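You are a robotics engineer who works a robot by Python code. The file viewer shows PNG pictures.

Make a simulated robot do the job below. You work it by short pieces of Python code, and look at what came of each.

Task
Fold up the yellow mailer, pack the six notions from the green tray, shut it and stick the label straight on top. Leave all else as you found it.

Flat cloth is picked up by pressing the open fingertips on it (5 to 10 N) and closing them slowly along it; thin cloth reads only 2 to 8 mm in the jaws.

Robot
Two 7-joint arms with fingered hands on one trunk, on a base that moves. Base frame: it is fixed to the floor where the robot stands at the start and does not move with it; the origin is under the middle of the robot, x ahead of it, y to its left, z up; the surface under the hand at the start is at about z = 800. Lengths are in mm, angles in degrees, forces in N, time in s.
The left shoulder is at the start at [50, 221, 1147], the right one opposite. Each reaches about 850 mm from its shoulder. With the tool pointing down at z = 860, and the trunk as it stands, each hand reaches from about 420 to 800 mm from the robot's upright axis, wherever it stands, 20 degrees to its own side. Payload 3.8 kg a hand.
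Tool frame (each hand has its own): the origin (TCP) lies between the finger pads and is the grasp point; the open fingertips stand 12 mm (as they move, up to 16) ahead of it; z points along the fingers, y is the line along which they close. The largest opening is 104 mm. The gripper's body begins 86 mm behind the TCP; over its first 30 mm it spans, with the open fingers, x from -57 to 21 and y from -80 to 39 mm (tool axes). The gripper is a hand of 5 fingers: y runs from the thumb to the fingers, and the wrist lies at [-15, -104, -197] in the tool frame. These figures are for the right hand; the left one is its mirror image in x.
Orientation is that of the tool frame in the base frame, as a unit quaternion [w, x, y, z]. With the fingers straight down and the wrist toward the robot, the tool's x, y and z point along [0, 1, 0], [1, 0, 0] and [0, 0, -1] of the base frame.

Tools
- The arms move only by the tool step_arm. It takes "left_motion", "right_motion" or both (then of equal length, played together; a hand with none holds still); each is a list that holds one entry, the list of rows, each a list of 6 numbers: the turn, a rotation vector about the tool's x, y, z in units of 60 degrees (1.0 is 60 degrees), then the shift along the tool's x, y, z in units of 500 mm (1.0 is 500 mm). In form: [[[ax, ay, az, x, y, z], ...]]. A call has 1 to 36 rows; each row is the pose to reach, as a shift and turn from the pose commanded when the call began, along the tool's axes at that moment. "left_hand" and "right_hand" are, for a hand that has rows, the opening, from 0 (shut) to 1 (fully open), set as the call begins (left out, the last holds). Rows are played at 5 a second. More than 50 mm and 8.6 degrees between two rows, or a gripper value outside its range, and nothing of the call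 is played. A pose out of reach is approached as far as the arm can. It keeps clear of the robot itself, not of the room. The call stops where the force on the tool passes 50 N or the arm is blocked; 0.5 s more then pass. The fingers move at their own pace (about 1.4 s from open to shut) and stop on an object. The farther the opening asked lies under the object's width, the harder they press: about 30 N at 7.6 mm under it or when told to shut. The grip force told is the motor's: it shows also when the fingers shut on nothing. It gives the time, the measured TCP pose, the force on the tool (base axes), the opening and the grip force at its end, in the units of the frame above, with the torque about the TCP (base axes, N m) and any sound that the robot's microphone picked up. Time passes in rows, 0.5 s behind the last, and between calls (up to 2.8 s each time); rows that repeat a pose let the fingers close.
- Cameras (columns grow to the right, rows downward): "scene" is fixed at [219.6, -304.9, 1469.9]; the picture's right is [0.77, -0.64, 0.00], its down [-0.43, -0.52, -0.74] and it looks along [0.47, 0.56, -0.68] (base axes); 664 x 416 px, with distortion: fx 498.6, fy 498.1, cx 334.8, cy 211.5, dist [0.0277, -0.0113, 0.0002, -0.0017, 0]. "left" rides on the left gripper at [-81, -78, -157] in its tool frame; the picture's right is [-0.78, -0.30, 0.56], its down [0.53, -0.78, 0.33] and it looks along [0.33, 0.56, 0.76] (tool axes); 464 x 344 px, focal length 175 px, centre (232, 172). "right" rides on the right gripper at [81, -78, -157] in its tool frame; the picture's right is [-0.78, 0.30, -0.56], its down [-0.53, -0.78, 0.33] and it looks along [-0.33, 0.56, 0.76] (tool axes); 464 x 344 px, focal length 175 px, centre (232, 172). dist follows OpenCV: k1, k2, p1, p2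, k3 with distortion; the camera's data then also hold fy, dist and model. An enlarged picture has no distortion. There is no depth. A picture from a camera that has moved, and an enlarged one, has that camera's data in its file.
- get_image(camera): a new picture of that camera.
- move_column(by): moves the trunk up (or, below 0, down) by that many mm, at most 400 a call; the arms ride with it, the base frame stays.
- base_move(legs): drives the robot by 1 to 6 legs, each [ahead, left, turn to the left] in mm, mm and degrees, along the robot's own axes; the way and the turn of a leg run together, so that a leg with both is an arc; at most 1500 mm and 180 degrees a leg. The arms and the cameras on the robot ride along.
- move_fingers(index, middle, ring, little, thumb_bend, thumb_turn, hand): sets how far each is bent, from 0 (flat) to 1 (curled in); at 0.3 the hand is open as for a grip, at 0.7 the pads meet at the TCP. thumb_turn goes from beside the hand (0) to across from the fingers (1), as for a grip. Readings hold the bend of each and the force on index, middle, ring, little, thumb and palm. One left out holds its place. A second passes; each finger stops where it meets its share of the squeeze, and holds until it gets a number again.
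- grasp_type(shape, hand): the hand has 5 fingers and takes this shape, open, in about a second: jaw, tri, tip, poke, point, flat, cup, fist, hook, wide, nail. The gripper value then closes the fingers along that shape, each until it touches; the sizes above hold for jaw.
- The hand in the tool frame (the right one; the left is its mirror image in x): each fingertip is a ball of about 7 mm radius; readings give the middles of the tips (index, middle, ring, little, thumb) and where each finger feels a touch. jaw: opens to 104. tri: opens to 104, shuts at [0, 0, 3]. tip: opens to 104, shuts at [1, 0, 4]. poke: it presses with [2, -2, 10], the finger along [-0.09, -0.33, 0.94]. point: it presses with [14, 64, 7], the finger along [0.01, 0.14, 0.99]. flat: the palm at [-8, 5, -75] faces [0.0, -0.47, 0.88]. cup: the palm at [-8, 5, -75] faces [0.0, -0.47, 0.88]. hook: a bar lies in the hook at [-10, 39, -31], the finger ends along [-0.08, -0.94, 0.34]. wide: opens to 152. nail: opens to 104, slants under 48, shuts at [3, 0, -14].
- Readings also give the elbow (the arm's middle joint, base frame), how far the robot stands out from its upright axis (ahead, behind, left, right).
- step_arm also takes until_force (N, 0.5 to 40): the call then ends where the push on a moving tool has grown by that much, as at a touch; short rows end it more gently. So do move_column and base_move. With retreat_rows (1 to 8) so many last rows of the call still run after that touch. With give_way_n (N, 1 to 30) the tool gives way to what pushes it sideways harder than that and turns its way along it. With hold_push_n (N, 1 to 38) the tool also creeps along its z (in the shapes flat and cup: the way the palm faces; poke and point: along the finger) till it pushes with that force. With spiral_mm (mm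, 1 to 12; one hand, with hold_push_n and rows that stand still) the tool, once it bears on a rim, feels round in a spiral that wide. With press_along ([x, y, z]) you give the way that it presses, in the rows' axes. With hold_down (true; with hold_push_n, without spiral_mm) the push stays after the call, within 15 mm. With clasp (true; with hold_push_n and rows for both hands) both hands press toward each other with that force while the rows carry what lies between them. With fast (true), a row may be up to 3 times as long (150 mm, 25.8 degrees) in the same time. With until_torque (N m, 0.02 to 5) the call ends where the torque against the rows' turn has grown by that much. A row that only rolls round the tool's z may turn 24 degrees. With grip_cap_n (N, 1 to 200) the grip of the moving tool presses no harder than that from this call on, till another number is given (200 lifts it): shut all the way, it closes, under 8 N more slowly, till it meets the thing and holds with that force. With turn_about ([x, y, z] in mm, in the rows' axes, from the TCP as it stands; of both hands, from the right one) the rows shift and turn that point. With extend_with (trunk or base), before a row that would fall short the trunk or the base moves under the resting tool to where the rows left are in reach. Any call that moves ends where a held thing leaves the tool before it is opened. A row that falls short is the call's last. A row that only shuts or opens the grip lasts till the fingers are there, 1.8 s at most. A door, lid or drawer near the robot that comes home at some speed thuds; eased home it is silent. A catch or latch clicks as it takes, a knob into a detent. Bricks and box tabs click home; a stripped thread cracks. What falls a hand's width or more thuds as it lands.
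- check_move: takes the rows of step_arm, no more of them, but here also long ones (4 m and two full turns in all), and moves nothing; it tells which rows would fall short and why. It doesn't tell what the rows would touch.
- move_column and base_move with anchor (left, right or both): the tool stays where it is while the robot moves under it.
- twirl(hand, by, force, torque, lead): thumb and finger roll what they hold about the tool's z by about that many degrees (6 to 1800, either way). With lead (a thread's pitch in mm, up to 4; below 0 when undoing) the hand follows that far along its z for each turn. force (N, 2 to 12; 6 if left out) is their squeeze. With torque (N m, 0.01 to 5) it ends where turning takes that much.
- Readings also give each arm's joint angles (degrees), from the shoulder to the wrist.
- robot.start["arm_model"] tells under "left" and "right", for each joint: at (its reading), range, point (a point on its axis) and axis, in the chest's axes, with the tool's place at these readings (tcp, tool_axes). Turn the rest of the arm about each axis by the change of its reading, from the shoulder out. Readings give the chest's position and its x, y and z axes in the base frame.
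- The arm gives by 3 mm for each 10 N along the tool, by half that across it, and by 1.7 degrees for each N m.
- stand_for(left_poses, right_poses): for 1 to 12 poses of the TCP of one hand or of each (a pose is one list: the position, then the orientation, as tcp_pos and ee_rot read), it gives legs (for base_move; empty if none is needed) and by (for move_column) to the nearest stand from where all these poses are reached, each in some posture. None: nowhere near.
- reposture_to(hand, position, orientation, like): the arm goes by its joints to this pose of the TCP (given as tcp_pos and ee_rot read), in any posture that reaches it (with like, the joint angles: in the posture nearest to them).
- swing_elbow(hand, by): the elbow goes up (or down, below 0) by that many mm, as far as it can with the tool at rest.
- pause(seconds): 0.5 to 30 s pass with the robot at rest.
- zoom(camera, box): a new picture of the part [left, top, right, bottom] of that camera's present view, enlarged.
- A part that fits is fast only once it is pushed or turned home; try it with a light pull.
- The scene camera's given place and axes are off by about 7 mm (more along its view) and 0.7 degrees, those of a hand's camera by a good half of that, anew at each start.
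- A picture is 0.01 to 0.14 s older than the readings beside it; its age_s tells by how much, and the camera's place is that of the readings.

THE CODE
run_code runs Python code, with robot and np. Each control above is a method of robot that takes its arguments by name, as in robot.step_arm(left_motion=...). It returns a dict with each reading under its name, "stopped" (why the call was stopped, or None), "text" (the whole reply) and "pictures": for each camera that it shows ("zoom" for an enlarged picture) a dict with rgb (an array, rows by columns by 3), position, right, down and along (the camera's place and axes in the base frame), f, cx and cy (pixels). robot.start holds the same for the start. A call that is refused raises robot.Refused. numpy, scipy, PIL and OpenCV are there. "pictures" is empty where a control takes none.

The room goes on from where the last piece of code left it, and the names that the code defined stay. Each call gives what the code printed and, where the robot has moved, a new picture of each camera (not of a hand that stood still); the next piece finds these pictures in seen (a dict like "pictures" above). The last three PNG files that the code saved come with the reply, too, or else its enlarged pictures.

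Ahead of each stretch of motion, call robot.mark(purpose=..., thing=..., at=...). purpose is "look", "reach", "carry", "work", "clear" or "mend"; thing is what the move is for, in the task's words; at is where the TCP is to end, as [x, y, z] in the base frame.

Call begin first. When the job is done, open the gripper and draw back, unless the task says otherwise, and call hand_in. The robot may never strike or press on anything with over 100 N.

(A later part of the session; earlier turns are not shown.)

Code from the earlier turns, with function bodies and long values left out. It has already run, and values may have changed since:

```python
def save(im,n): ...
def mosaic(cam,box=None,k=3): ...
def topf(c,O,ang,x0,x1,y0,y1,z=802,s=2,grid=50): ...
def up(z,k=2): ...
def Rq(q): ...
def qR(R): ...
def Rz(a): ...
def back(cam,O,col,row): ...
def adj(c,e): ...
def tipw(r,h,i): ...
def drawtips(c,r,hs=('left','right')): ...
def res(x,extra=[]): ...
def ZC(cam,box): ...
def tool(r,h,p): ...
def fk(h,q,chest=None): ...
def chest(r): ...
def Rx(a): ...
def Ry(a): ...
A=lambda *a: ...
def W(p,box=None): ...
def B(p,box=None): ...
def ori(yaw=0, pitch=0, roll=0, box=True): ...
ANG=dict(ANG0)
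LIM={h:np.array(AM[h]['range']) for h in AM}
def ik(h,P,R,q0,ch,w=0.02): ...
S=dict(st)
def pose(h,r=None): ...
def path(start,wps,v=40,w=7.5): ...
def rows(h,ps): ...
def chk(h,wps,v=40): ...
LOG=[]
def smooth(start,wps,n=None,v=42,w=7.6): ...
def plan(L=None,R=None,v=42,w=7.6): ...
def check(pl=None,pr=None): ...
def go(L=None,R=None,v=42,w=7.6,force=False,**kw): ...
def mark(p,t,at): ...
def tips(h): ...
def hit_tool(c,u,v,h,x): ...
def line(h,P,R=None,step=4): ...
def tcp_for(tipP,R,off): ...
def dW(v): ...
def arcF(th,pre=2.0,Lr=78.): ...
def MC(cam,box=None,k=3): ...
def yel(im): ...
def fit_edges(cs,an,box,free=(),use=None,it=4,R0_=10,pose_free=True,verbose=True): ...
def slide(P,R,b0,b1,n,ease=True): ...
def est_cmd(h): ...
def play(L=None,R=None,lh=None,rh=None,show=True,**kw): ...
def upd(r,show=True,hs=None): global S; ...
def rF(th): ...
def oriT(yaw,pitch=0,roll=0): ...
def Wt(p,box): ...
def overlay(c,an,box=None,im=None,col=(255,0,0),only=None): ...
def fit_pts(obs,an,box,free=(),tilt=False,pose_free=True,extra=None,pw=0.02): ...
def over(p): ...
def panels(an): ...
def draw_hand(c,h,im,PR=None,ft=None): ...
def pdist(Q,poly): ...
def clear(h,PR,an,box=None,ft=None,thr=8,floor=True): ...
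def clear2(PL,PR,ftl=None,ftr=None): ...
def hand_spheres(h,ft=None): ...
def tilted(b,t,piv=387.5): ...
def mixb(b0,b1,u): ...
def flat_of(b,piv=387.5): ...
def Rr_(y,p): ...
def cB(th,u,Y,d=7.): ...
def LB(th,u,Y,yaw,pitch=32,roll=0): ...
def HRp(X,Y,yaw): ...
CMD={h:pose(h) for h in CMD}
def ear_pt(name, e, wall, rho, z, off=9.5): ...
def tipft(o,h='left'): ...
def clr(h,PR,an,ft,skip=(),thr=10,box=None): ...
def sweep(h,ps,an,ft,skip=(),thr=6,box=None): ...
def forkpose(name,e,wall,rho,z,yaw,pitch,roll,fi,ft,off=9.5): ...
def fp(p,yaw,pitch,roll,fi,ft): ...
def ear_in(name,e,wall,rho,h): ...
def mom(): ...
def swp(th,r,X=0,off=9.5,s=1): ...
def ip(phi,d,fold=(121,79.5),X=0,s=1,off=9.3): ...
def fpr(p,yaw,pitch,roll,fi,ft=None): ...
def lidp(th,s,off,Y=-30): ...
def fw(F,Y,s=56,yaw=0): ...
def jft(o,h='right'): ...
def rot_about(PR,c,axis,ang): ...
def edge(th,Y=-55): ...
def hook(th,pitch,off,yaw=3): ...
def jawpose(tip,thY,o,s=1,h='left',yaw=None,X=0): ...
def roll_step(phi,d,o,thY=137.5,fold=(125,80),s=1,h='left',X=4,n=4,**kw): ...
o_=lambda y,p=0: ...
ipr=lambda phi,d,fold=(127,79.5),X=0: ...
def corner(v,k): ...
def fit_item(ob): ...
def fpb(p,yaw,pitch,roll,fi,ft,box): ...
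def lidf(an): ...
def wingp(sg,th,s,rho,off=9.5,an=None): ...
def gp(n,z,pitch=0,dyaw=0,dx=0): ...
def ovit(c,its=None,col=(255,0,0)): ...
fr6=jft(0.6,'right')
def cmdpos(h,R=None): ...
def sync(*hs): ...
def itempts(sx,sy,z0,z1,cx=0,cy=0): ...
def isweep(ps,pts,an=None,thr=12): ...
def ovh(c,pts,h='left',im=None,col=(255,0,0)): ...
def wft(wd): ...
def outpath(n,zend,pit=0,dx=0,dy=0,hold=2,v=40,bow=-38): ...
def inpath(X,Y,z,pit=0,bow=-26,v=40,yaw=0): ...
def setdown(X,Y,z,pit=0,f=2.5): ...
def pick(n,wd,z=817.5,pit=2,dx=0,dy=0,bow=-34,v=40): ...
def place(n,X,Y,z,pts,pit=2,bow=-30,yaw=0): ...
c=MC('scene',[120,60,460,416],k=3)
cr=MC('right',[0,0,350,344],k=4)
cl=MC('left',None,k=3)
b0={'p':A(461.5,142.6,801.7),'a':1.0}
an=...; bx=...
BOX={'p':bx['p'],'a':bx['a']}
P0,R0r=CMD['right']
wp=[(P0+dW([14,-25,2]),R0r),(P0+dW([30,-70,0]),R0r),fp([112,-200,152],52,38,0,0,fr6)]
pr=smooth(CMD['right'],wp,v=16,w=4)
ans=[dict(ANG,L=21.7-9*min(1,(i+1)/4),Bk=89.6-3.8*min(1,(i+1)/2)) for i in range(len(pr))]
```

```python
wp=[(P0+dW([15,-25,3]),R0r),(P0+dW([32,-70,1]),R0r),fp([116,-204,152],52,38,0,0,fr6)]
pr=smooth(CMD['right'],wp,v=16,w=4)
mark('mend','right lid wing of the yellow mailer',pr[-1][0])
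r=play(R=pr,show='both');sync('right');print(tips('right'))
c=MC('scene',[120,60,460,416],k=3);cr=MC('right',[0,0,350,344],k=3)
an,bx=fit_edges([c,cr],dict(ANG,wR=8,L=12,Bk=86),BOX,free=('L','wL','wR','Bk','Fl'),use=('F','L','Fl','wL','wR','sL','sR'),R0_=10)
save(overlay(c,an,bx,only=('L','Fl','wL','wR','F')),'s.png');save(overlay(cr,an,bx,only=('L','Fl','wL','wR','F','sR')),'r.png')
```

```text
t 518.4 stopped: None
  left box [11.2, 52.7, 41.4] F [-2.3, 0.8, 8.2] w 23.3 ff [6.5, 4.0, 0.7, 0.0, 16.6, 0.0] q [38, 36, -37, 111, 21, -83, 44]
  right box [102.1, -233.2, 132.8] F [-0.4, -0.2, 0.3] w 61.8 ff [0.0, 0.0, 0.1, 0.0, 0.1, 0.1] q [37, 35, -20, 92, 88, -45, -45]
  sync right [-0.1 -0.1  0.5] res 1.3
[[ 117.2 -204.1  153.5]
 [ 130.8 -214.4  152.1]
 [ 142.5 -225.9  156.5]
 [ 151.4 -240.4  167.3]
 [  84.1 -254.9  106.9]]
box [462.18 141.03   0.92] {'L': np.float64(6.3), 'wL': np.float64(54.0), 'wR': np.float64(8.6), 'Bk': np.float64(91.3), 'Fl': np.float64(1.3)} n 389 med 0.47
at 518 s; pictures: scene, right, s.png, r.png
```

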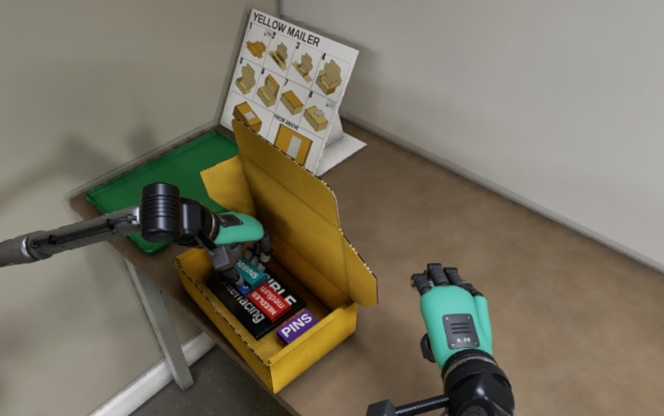

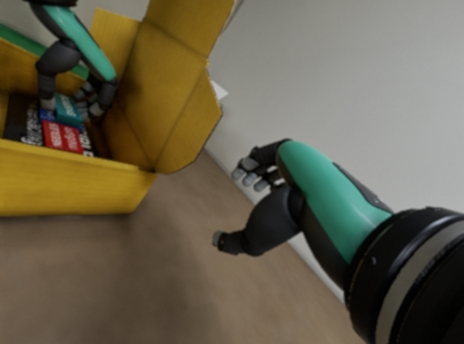

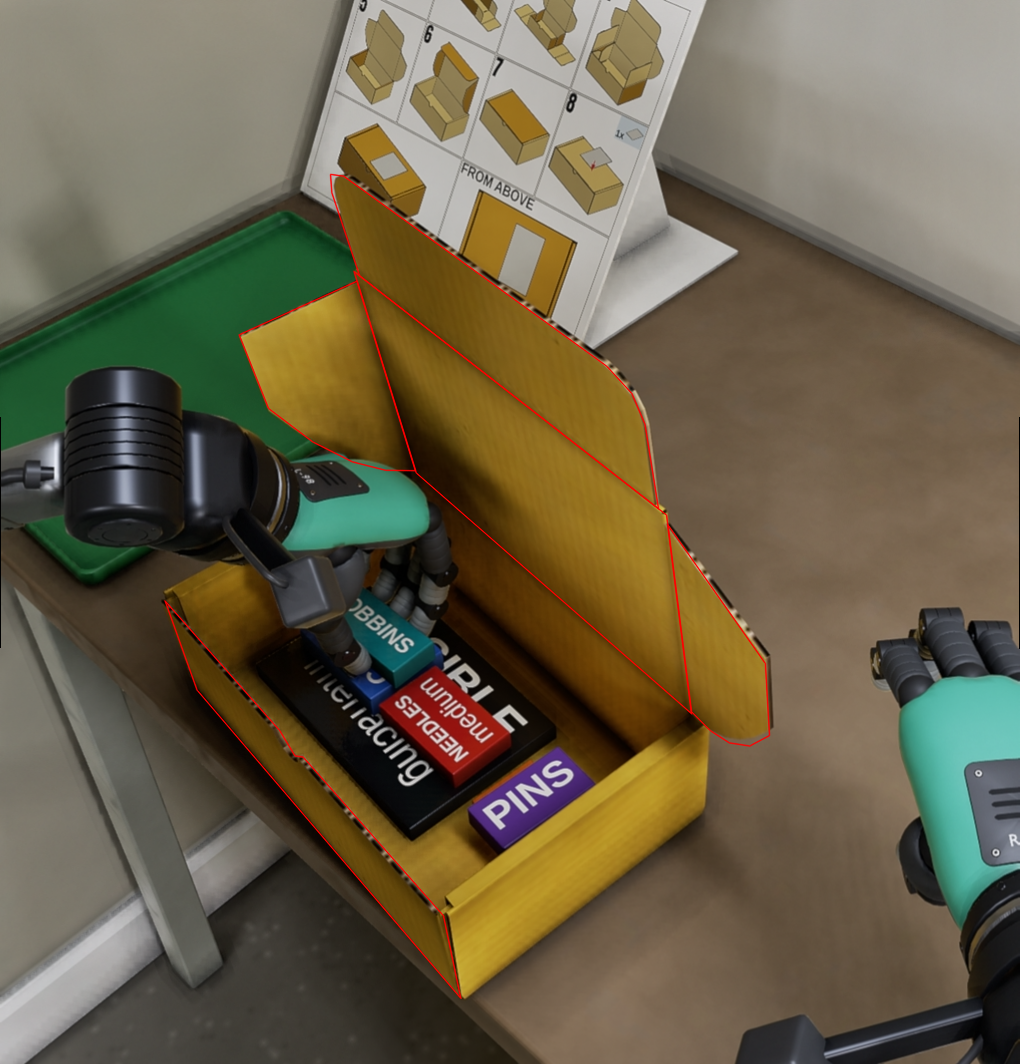

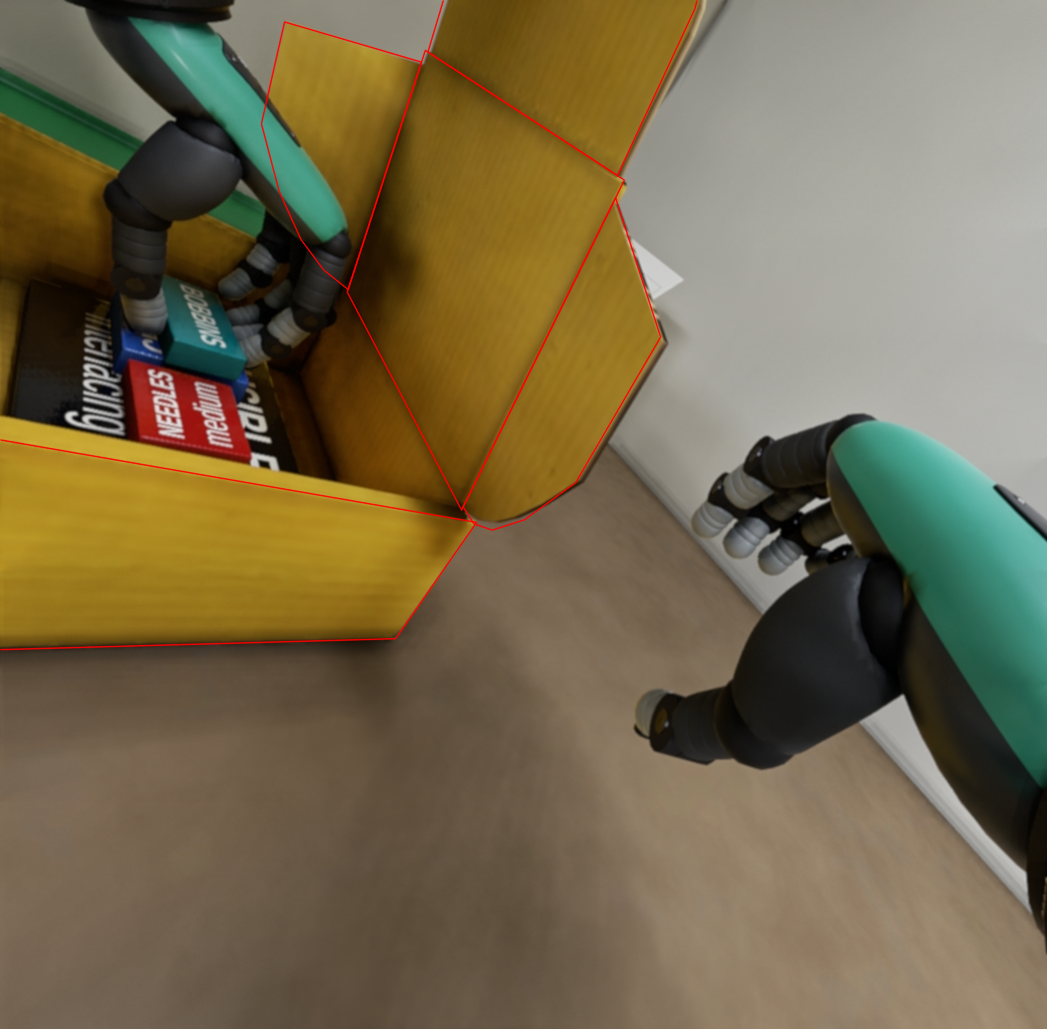

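```python
BOX={'p':bx['p'],'a':bx['a']};ANG.update(an);sync('left')
def flapP(lam,beta,rho,Y,Bk=None):
    b=np.radians(ANG['Bk'] if Bk is None else Bk);l=np.radians(lam);be=np.radians(beta)
    return A(79.7+78.2*np.cos(b)-156*np.sin(l)-rho*np.sin(be),Y,78.2*np.sin(b)+156*np.cos(l)+rho*np.cos(be))
def pinchpose(lam,beta,pit,Bk=None,Y=35,rho=58):
    R=ori(0,pit);return W(flapP(lam,beta,rho,Y,Bk))-R[:,2]*3.5,R
lam0=ANG['Bk']+ANG['L']-90;be0=lam0+ANG['Fl']
G=pinchpose(lam0,be0,33);gb=B(G[0]);print(gb)
b=B(CMD['left'][0]);R0l=CMD['left'][1]
wp=[(W(b+A(-3,0,32)),R0l),(W([-22,48,150]),ori(0,10)),(W([-30,42,245]),ori(0,24)),(W([-8,37,312]),ori(0,33)),(W([gb[0]-10,35,314]),G[1]),G]
pl=[CMD['left']]*2+smooth(CMD['left'],wp,v=32)
print(len(pl),sweep('left',pl[2:],ANG,wft(55),thr=14))
ks=[(lam0,be0,33,ANG['Bk']),(5,22,41,90),(0,45,55,89),(-6,75,72,88),(-12,108,88,87)]
fold=[pinchpose(*k) for k in ks]
for k,p in zip(ks,fold): print(k,np.round(B(p[0])),clr('left',p,dict(ANG,Bk=k[3],L=k[0]+90-k[3],Fl=k[1]-k[0]),wft(2),thr=12))
pf=smooth(G,fold[1:],v=14,w=4.5);print(len(pf),check(pl+pf))
q=np.array(S['left_joint angles'])
for p in pl[2::3]+pf[::3]+[pf[-1]]:
    q,e=ik('left',p[0],p[1],q,chest(S));print(np.round(q),round(e,1))
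print(LIM['left'].T)
```

```text
sync left [-1.3  0.3 -2.3] res 0.9
[ 46.62870069  35.         293.06926012]
15 {'f0-L': (13, 0), 'f1-L': (13, 0), 't3-tL': (12, 0), 't3-iL': (12, 0), 't1-Fl': (14, 10)}
(np.float64(7.562341679700083), np.float64(8.8499090468643), 33, np.float64(91.25415932895359)) [ 47.  35. 293.] {'f0-Fl': 1, 't0-Fl': -3, 'f1-Fl': 2, 't1-Fl': -2, 'f2-Fl': 4, 't2-Fl': -3, 'f3-Fl': 11, 't3-Fl': -5, 'tt-Fl': -1}
(5, 22, 41, 90) [ 42.  35. 290.] {'f0-Fl': 2, 't0-Fl': -2, 'f1-Fl': 3, 't1-Fl': -2, 'f2-Fl': 5, 't2-Fl': -2, 'f3-Fl': 11, 't3-Fl': -4, 'tt-Fl': -1}
(0, 45, 55, 89) [ 37.  35. 277.] {'f0-Fl': 4, 't0-Fl': -1, 'f1-Fl': 5, 't1-Fl': -1, 'f2-Fl': 7, 't2-Fl': -1, 't3-Fl': -1, 'tt-Fl': -1}
(-6, 75, 72, 88) [ 39.  35. 249.] {'f0-Fl': 7, 't0-Fl': -1, 'f1-Fl': 9, 't1-Fl': -1, 'f2-Fl': 11, 't2-Fl': 0, 't3-Fl': 2, 'th-Fl': 10, 'tt-Fl': -1}
(-12, 108, 88, 87) [ 58.  35. 213.] {'f0-Fl': 12, 't0-Fl': -2, 't1-Fl': -2, 't2-Fl': 0, 't3-Fl': 6, 'th-Fl': 6, 'tt-Fl': -1}
14 every row is in reach
[ 39.  36. -37. 113.  22. -85.  44.] 0.0
[ 40.  40. -33. 126.  24. -90.  45.] 0.0
[ 44.  41. -29. 136.  21. -93.  46.] 0.0
[ 54.  38. -29. 135.  18. -93.  44.] 0.0
[ 55.  35. -32. 125.  15. -84.  43.] 0.0
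[ 52.  36. -33. 127.  12. -81.  44.] 0.0
[ 43.  40. -33. 132.  -3. -70.  51.] 0.0
[ 31.  41. -35. 132. -27. -56.  63.] 0.0
[ 24.  41. -38. 125. -60. -48.  87.] 0.0
[ 27.  40. -46. 112. -86. -52. 112.] 0.0
[ 29.  39. -48. 108. -92. -54. 118.] 0.0
[[ -66.  -23. -147.    2. -164. -115. -172.]
 [ 170.  147.  147.  144.  164.  115.  172.]]
at 518 s; pictures: scene
```

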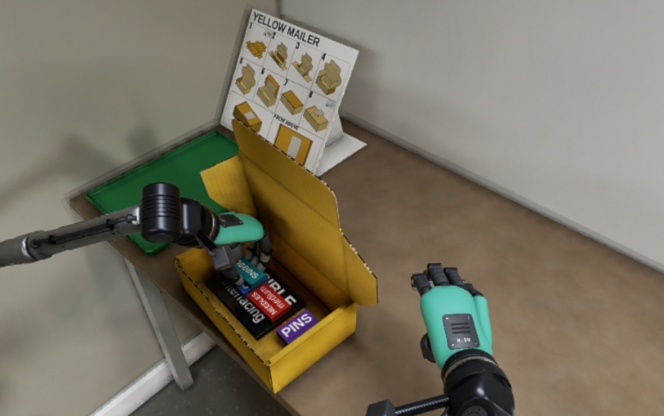

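```python
mark('reach','tuck flap of the yellow mailer',G[0])
r=play(L=pl+[pl[-1]],lh=55/152);sync('left');print(tips('left'))
c=MC('scene',[120,60,460,416],k=3);cl=MC('left',None,k=3)
an,bx=fit_edges([c,cl],ANG,BOX,free=('L','wL','wR','Bk','Fl'),use=('F','L','Fl','wL','wR','sL','sR'),R0_=6)
save(overlay(c,an,bx,only=('L','Fl','wL','wR','F')),'s.png');save(overlay(cl,an,bx,only=('L','Fl','wL','wR','F','sR')),'l.png')
```

```text
t 522.9 stopped: None
  left box [48.9, 34.5, 291.6] F [0.3, 0.1, 0.0] w 56.1 ff [0.1, 0.0, 0.0, 0.0, 0.0, 0.0] q [55, 35, -33, 124, 15, -85, 43]
   left off last row by [ 2.2 -0.5 -1.5] 0.2
  sync left [-1.9 -0.5  1.5] res 0.4
[[ 79.2  29.6 307. ]
 [ 79.7  45.9 307. ]
 [ 78.1  61.3 310.4]
 [ 72.8  76.5 322.7]
 [ 20.   35.1 269.8]]
box [462.47 140.93   0.8 ] {'L': np.float64(4.7), 'wL': np.float64(54.0), 'wR': np.float64(7.2), 'Bk': np.float64(92.6), 'Fl': np.float64(0.9)} n 301 med 0.3
at 523 s; pictures: scene, left, s.png, l.png
```

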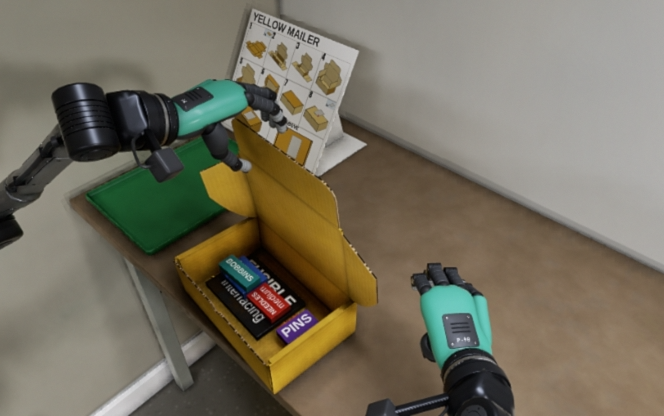

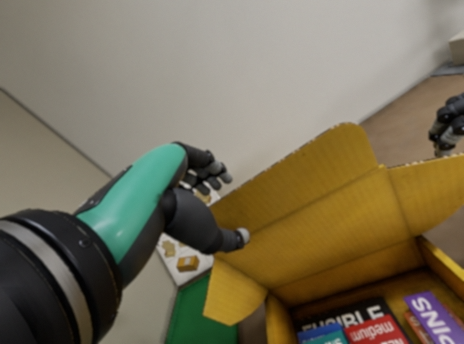

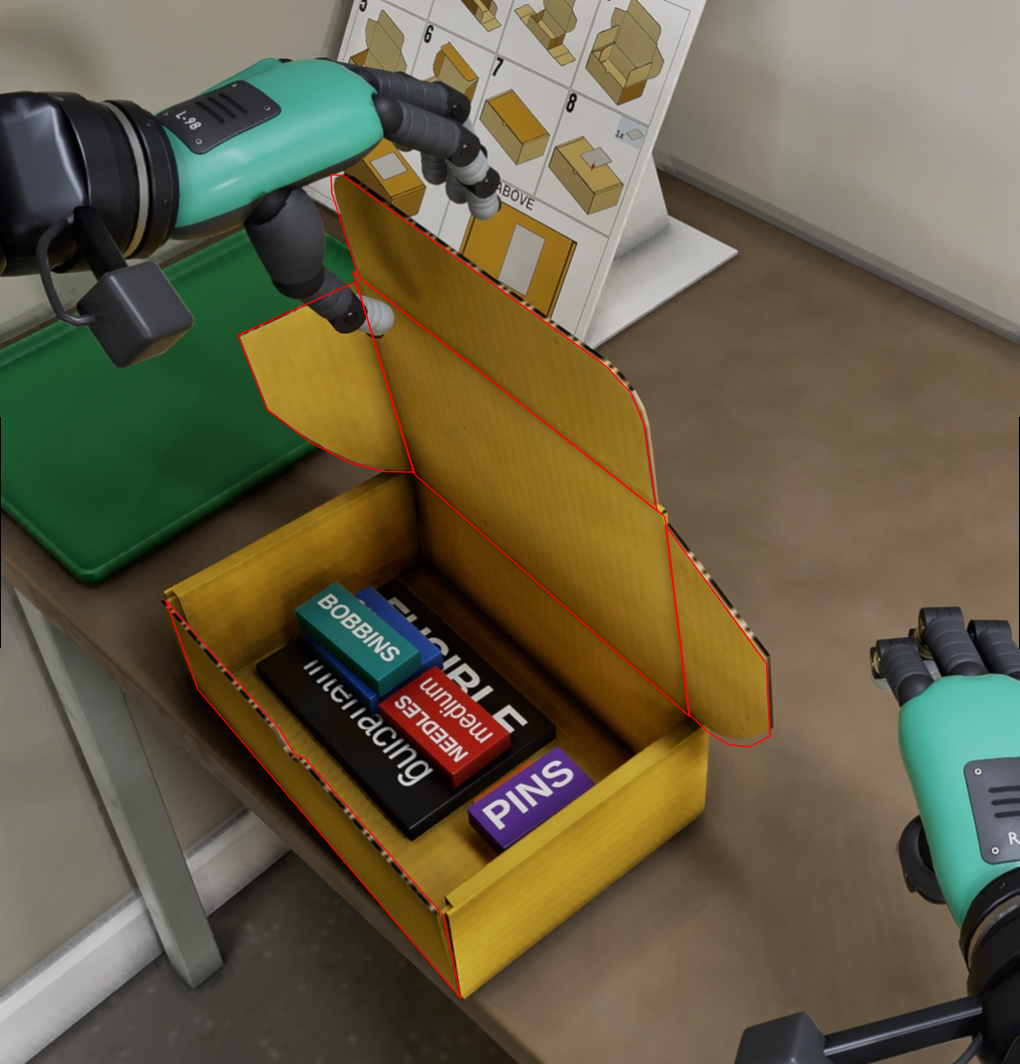

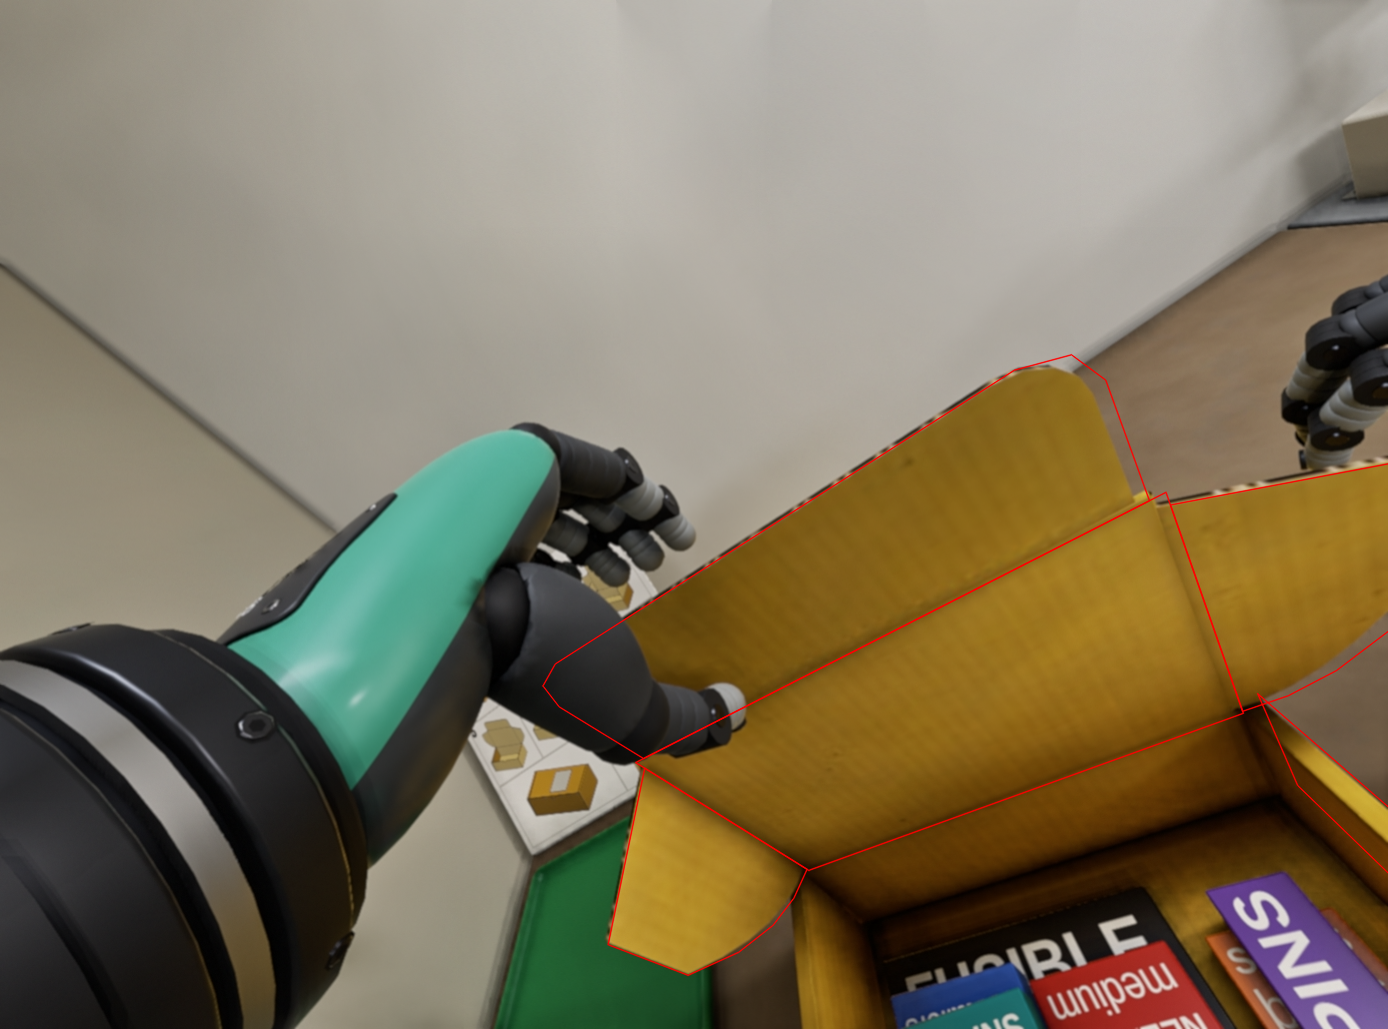

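```python
mark('work','tuck flap of the yellow mailer',fold[-1][0])
r=play(L=[G]*3,lh=0,grip_cap_n=10);sync('left');print(tips('left'),S.get('left_touch'),S['left_grasp_force'],S['left_wrist_torque'])
c=MC('scene',[120,60,460,416],k=3);cl=MC('left',None,k=3)
an,bx=fit_edges([c,cl],dict(ANG,Fl=10,L=4),BOX,free=('L','wL','wR','Bk','Fl'),use=('F','L','Fl','wL','wR','sL','sR'),R0_=8)
save(overlay(c,an,bx,only=('L','Fl','wL','wR','F')),'s.png');save(overlay(cl,an,bx,only=('L','Fl','wL','wR','F','sR')),'l.png')
```

```text
t 524.0 stopped: None
  left box [47.0, 34.2, 292.2] F [0.4, 0.4, 0.7] w 30.1 ff [0.0, 0.1, 0.0, 0.0, 0.1, 0.0] q [55, 35, -33, 125, 15, -85, 43]
  sync left [-0.   0.   0.4] res 0.6
[[ 67.2  28.3 299.6]
 [ 66.5  45.1 300.1]
 [ 64.6  62.4 303.3]
 [ 56.7  76.5 313.9]
 [ 27.7  34.3 276. ]] [[-6.8, 11.4, 3.8], [11.0, 10.8, 2.4], [27.0, 11.2, 0.4], None, [-0.8, -21.5, 6.4]] 0.1 [0.01, -0.02, -0.04]
box [462.44 144.29   0.73] {'L': np.float64(6.2), 'wL': np.float64(57.9), 'wR': np.float64(7.1), 'Bk': np.float64(91.1), 'Fl': np.float64(1.0)} n 296 med 0.38
at 525 s; pictures: scene, left, s.png, l.png
```

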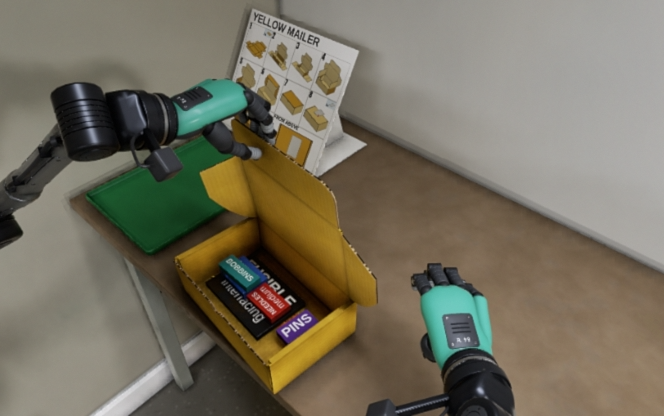

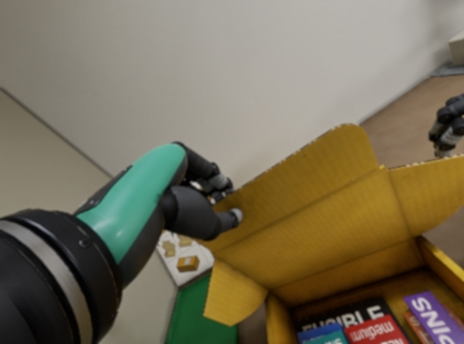

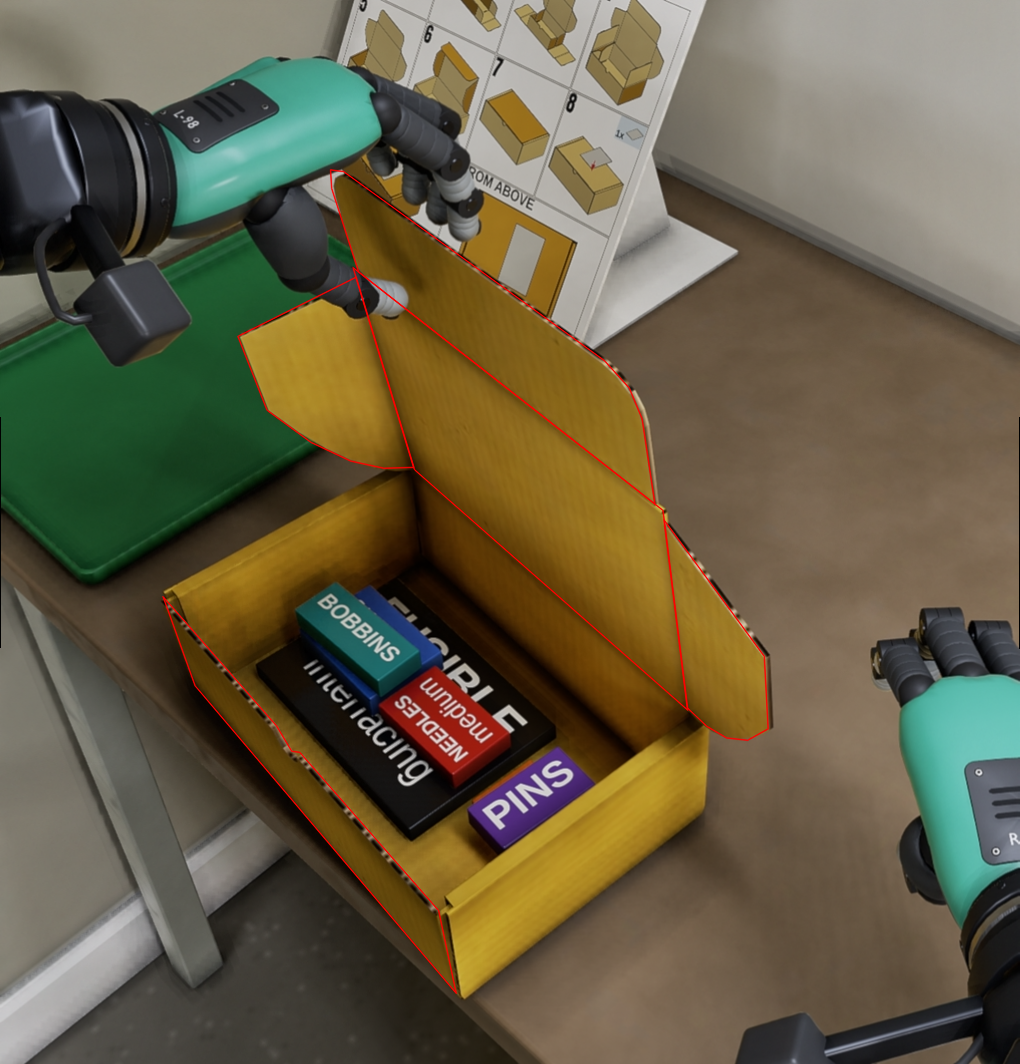

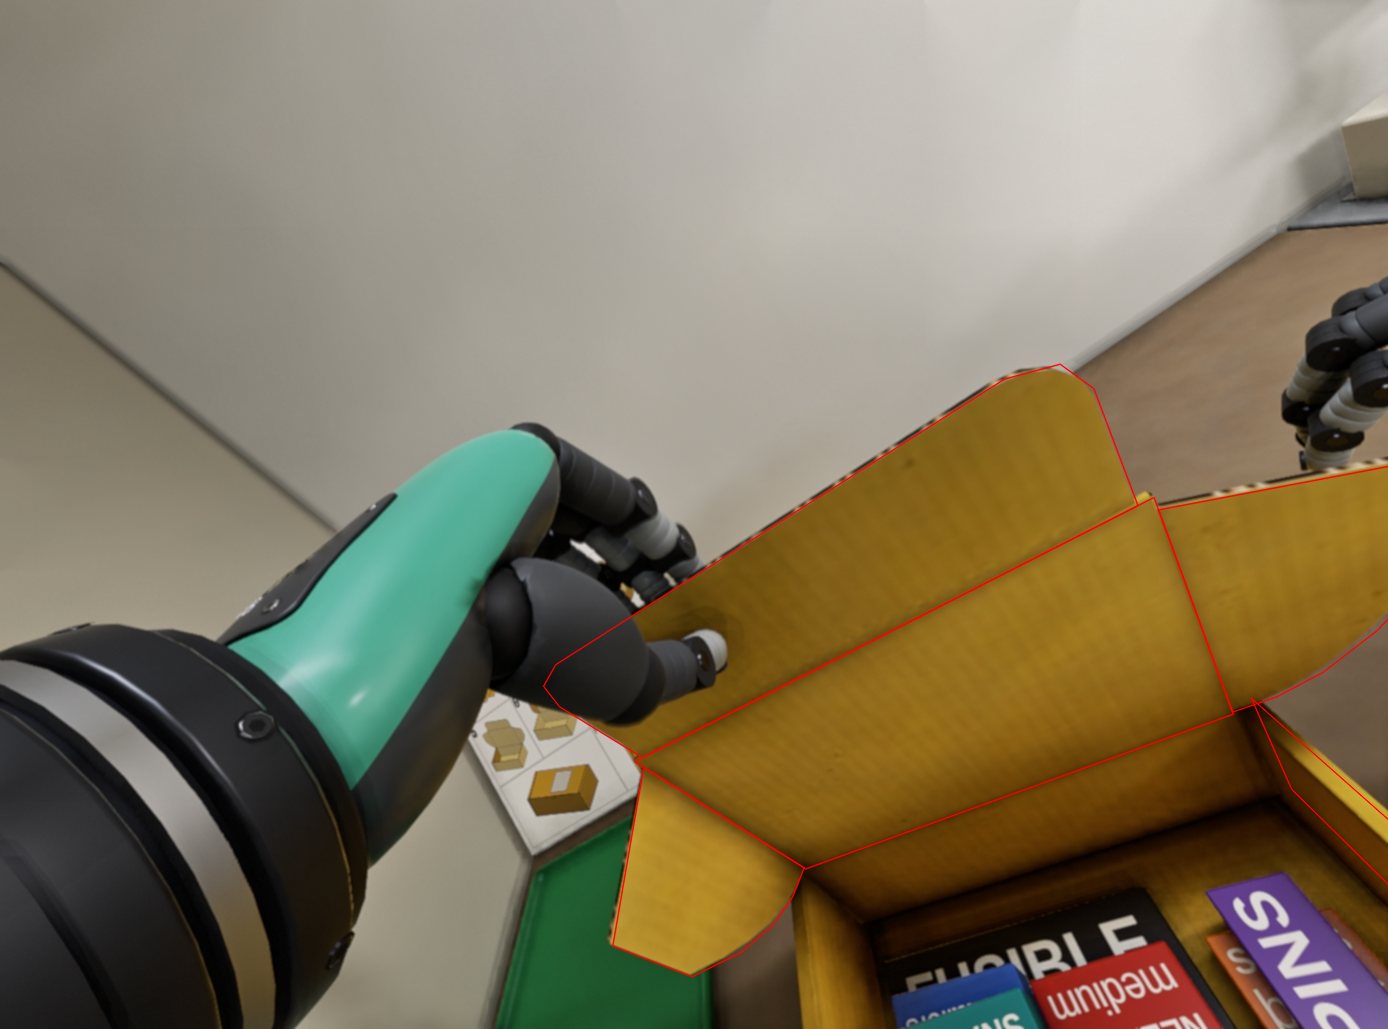

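```python
r=upd(robot.pause(seconds=1.2),hs=['left']);print(tips('left'),S['left_fingertips'],S.get('left_touch'),S['left_grasp_force'],S['left_wrist_torque'])
c=MC('scene',[120,60,460,416],k=3);cl=MC('left',None,k=3)
an,bx=fit_edges([c,cl],dict(ANG,Fl=10,L=4),bx,free=('L','wL','wR','Bk','Fl'),use=('F','L','Fl','wL','wR','sL','sR'),R0_=8)
save(overlay(c,an,bx,only=('L','Fl','wL','wR','F')),'s.png');save(overlay(cl,an,bx,only=('L','Fl','wL','wR','F','sR')),'l.png')
```

```text
t 525.9 stopped: None
  left box [46.8, 35.3, 292.2] F [-0.4, -0.3, 1.3] w 0.1 ff [4.7, 1.7, 2.7, 3.9, 9.8, 0.0] q [55, 35, -33, 125, 15, -84, 43]
[[ 53.7  27.5 291.4]
 [ 53.5  46.5 293.3]
 [ 52.4  63.3 294.7]
 [ 46.   78.3 305.6]
 [ 40.7  34.5 285.2]] [[-7.8, 5.4, 4.4], [11.2, 6.2, 2.8], [28.0, 6.0, 1.1], [43.0, 6.5, -11.5], [-0.8, -8.9, 2.6]] [[-7.4, 0.6, 2.2], [11.4, 0.5, 1.1], [28.3, 2.3, -1.6], [43.2, 5.5, -8.5], [0.0, -4.2, 4.8]] 9.8 [0.15, 0.06, -0.06]
box [462.57 143.85   0.81] {'L': np.float64(7.9), 'wL': np.float64(57.0), 'wR': np.float64(6.8), 'Bk': np.float64(90.9), 'Fl': np.float64(1.8)} n 291 med 0.3
at 526 s; pictures: scene, left, s.png, l.png
```

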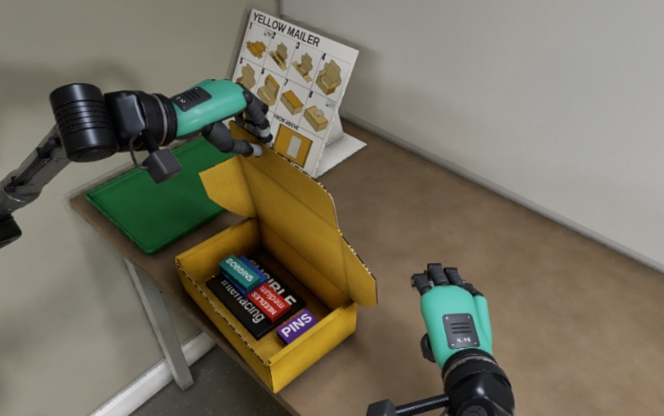

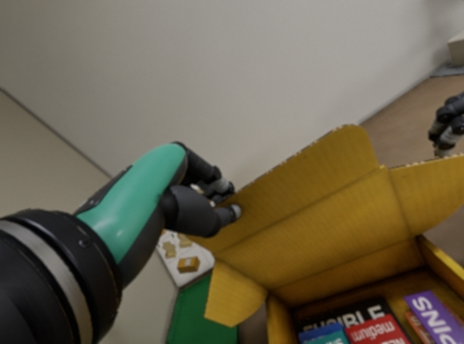

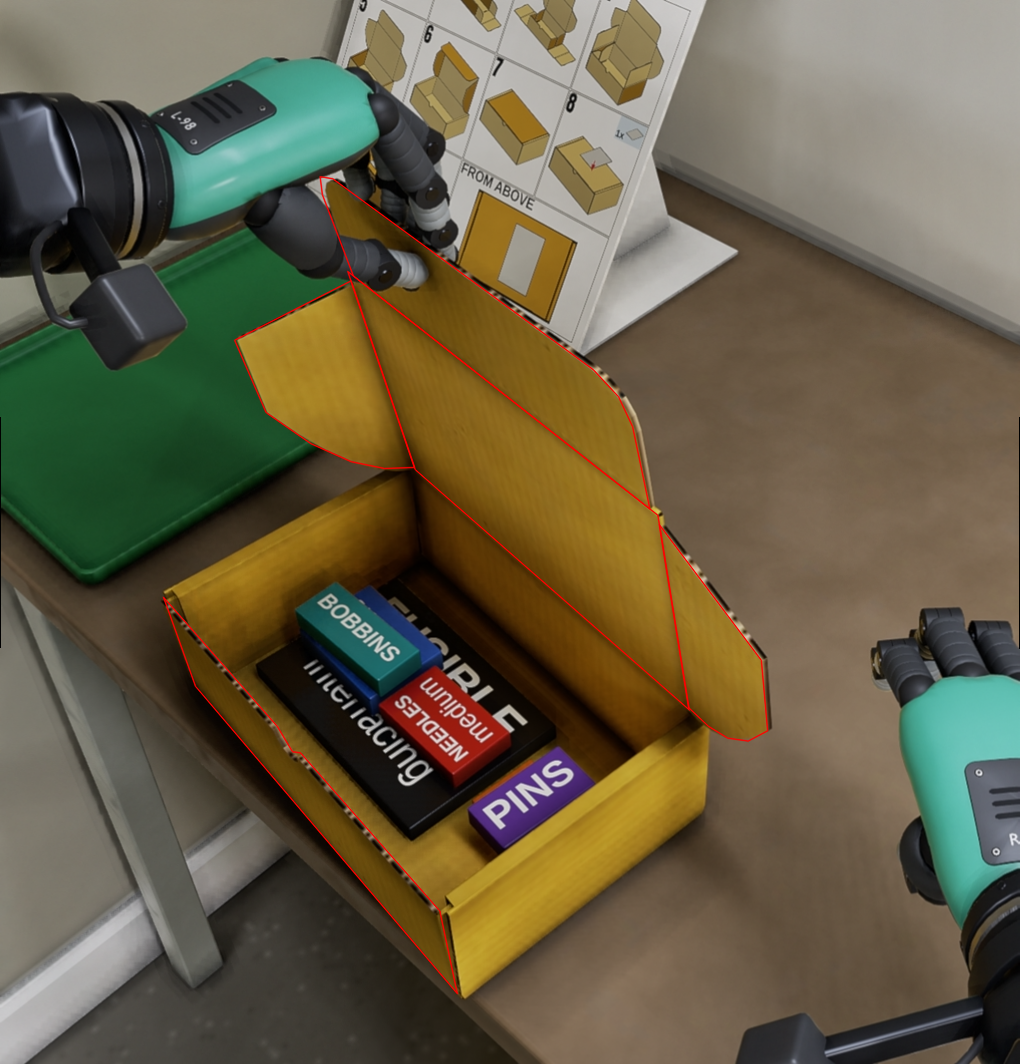

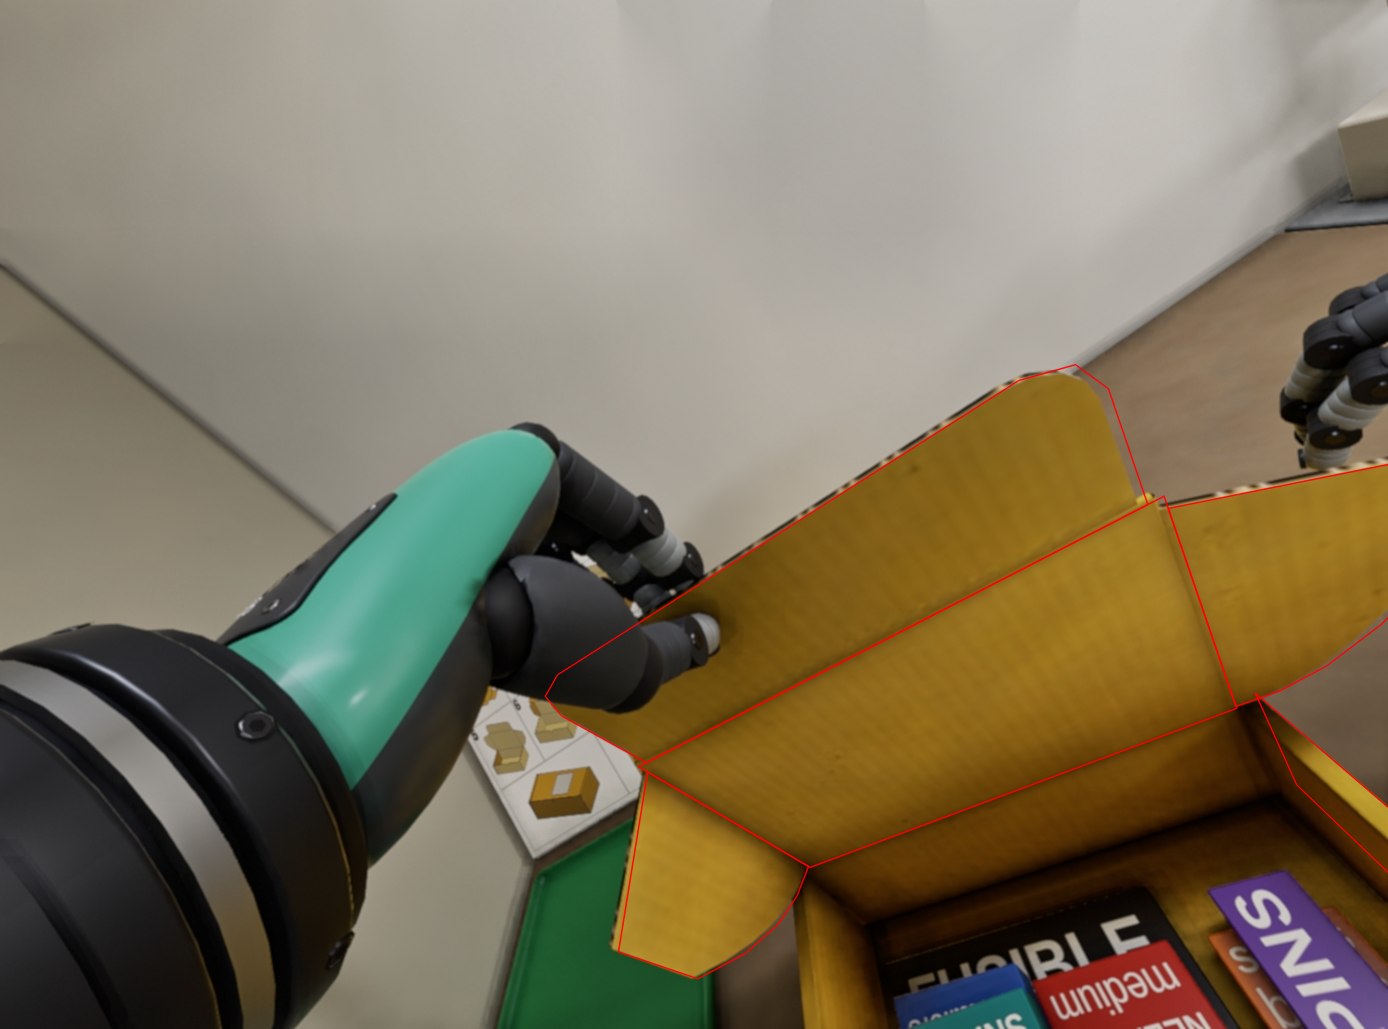

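```python
BOX={'p':A(462.4,142.3,801.7),'a':0.85};ANG.update(L=7.9,Fl=1.8,Bk=91,wL=55,wR=7)
sync('left')
ks=[(7,19,44,91),(3,36,54,90.5),(0,48,60,90)]
f1=[pinchpose(*k,Y=34) for k in ks];print(np.round([B(p[0]) for p in [CMD['left']]+f1],1))
pf=smooth(CMD['left'],f1,v=8,w=5)
r=play(L=pf,until_force=10);sync('left');print(tips('left'),S.get('left_touch'),S['left_grasp_force'],S['left_wrist_torque'])
c=MC('scene',[120,60,460,416],k=3);cl=MC('left',None,k=3)
an,bx=fit_edges([c,cl],dict(ANG,Fl=48,L=0,Bk=90),BOX,free=('L','wL','wR','Bk','Fl'),use=('F','L','Fl','wL','wR','sL','sR'),R0_=8)
save(overlay(c,an,bx,only=('L','Fl','wL','wR','F')),'s.png')
```

```text
sync left [-0.1  0.5 -0.4] res 1.0
[[ 46.3  34.3 293.1]
 [ 38.   34.  290.4]
 [ 33.9  34.  283. ]
 [ 33.6  34.  274.8]]
t 527.9 stopped: stopped in row 7 (left hand): the force on the tool changed by as much as was asked; the commanded pose now lies on the row's line, as far along as the tool got
  left box [31.3, 34.9, 286.6] F [0.0, 0.7, 2.6] w 0.0 ff [6.7, 2.4, 3.5, 3.8, 14.1, 0.1] q [36, 41, -34, 134, -16, -62, 56]
   left off last row by [-2.1  0.8 11.3] 3.2
  sync left [ 2.3 -0.5 -0.4] res 0.8
[[ 37.9  27.9 289.6]
 [ 39.4  45.8 289.8]
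 [ 36.3  63.  292.9]
 [ 25.5  77.  299.4]
 [ 28.6  34.2 277.7]] [[-7.8, 8.2, -6.7], [10.6, 2.6, 0.0], [29.0, 4.1, -1.4], [43.3, 4.8, -8.2], [0.3, -5.9, 6.4]] 9.7 [0.19, 0.25, -0.06]
box [464.   141.34   1.4 ] {'L': np.float64(-0.5), 'wL': np.float64(61.6), 'wR': np.float64(6.6), 'Bk': np.float64(91.8), 'Fl': np.float64(43.9)} n 221 med 0.19
at 528 s; pictures: scene, left, s.png
```

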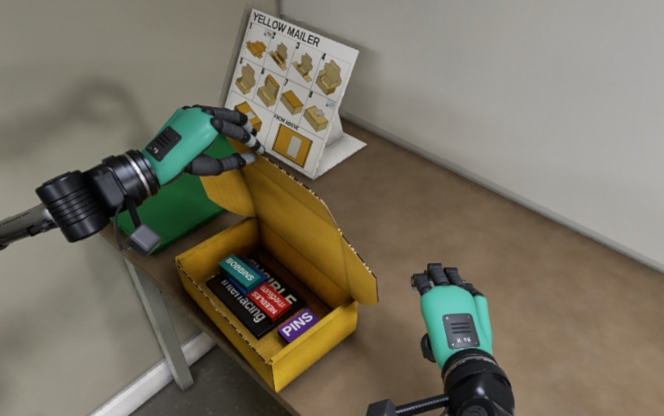

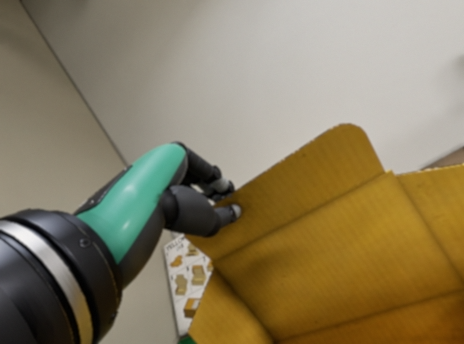

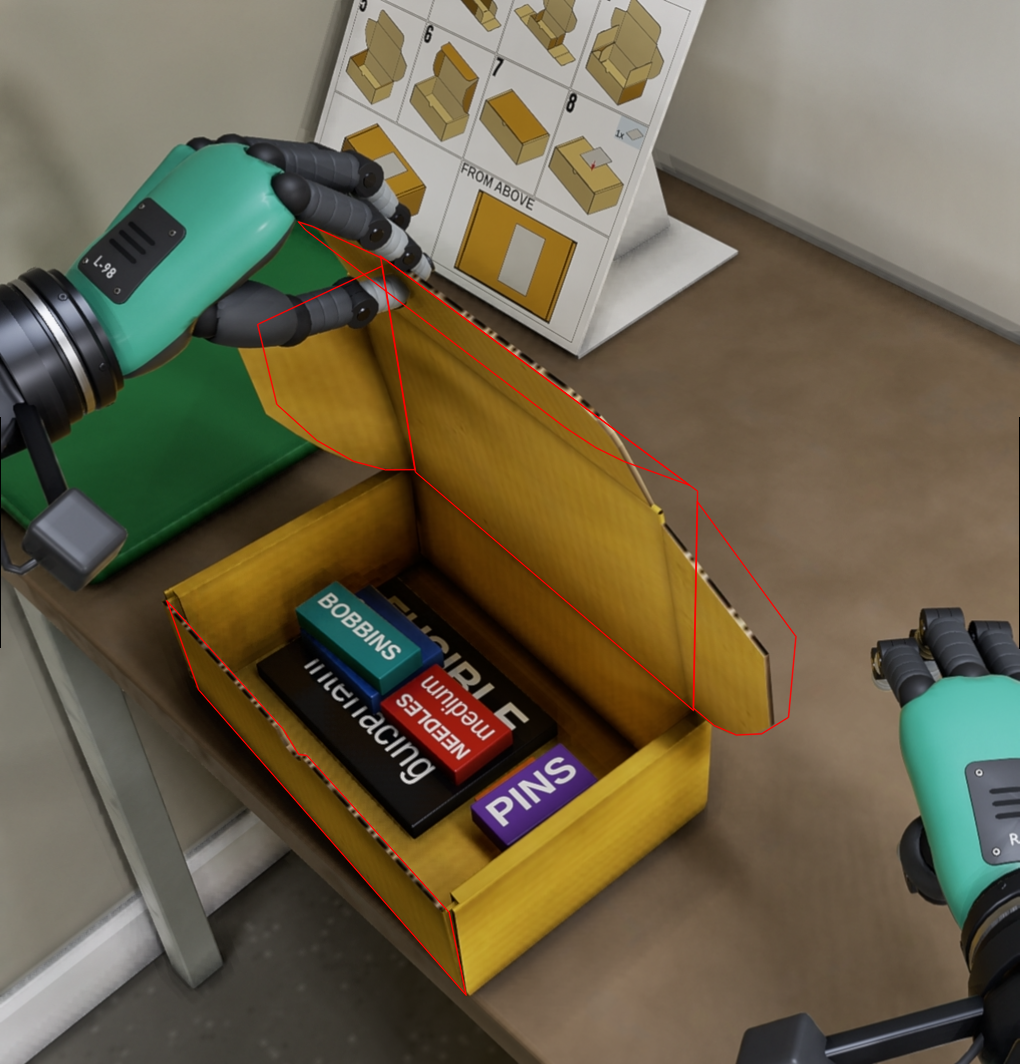

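```python
an,bx=fit_edges([c,cl],dict(ANG,Fl=20,L=7,Bk=91),BOX,free=('L','wL','wR','Bk','Fl'),use=('F','L','Fl','wL','wR','sL','sR'),R0_=8)
save(overlay(c,an,bx,only=('L','Fl','wL','wR','F')),'s.png');save(overlay(cl,an,bx,only=('L','Fl','wL','wR','F','sR')),'l.png')
Rb=Rz(-BOX['a'])@pose('left')[1];print(np.round(Rb,2),np.degrees(np.arctan2(Rb[0,2],-Rb[2,2])));print(np.round(Rz(-BOX['a'])@CMD['left'][1],2))
print(LOG[-1]['text'][:900])
```

```text
box [463.94 141.73   1.58] {'L': np.float64(6.5), 'wL': np.float64(54.1), 'wR': np.float64(8.0), 'Bk': np.float64(92.2), 'Fl': np.float64(14.2)} n 296 med 0.36
[[ 0.    0.55  0.83]
 [ 1.   -0.01  0.  ]
 [ 0.01  0.83 -0.55]] 56.39737378351679
[[-0.    0.55  0.84]
 [ 1.   -0.    0.  ]
 [ 0.    0.84 -0.55]]
clock: 527.9
left_tcp_pos: [493.2, 177.7, 1088.3]
left_ee_rot: [0.329, 0.62, 0.626, 0.339]
left_ft_force: [0.0, 0.7, 2.6]
left_wrist_torque: [0.19, 0.25, -0.06]
left_gripper_width: 0.0
left_grasp_force: 9.7
left_shape: wide
left_bend: [0.7, 0.7, 0.69, 0.71, 0.69, 1.0]
left_finger forces: [6.7, 2.4, 3.5, 3.8, 14.1, 0.1]
left_fingertips: [[-7.0, 6.2, 3.8], [10.9, 7.0, 5.0], [28.1, 7.8, 0.8], [42.2, 7.1, -11.8], [-0.8, -8.9, 2.6]]
left_touch: [[-7.8, 8.2, -6.7], [10.6, 2.6, 0.0], [29.0, 4.1, -1.4], [43.3, 4.8, -8.2], [0.3, -5.9, 6.4]]
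left_joint angles: [36.2, 41.3, -33.5, 134.2, -15.9, -62.5, 56.2]
left_elbow: [99.6, 424.9, 954.8]
right_tcp_pos: [565.7, -88.1, 934.7]
right_ee_rot: [0.104, 0.301, 0.897, 0.307]
right_ft_force: [0.1, 0.1, -0.5]
right_wrist_torque: [0.0, -0.01, -0.02]
right_gripper_width: 61.8
right_grasp_force: 0.0
right_shape: jaw
right_bend: [0.46, 0.46, 0.46, 0.45, 0.46, 0
at 528 s; pictures: s.png, l.png
```

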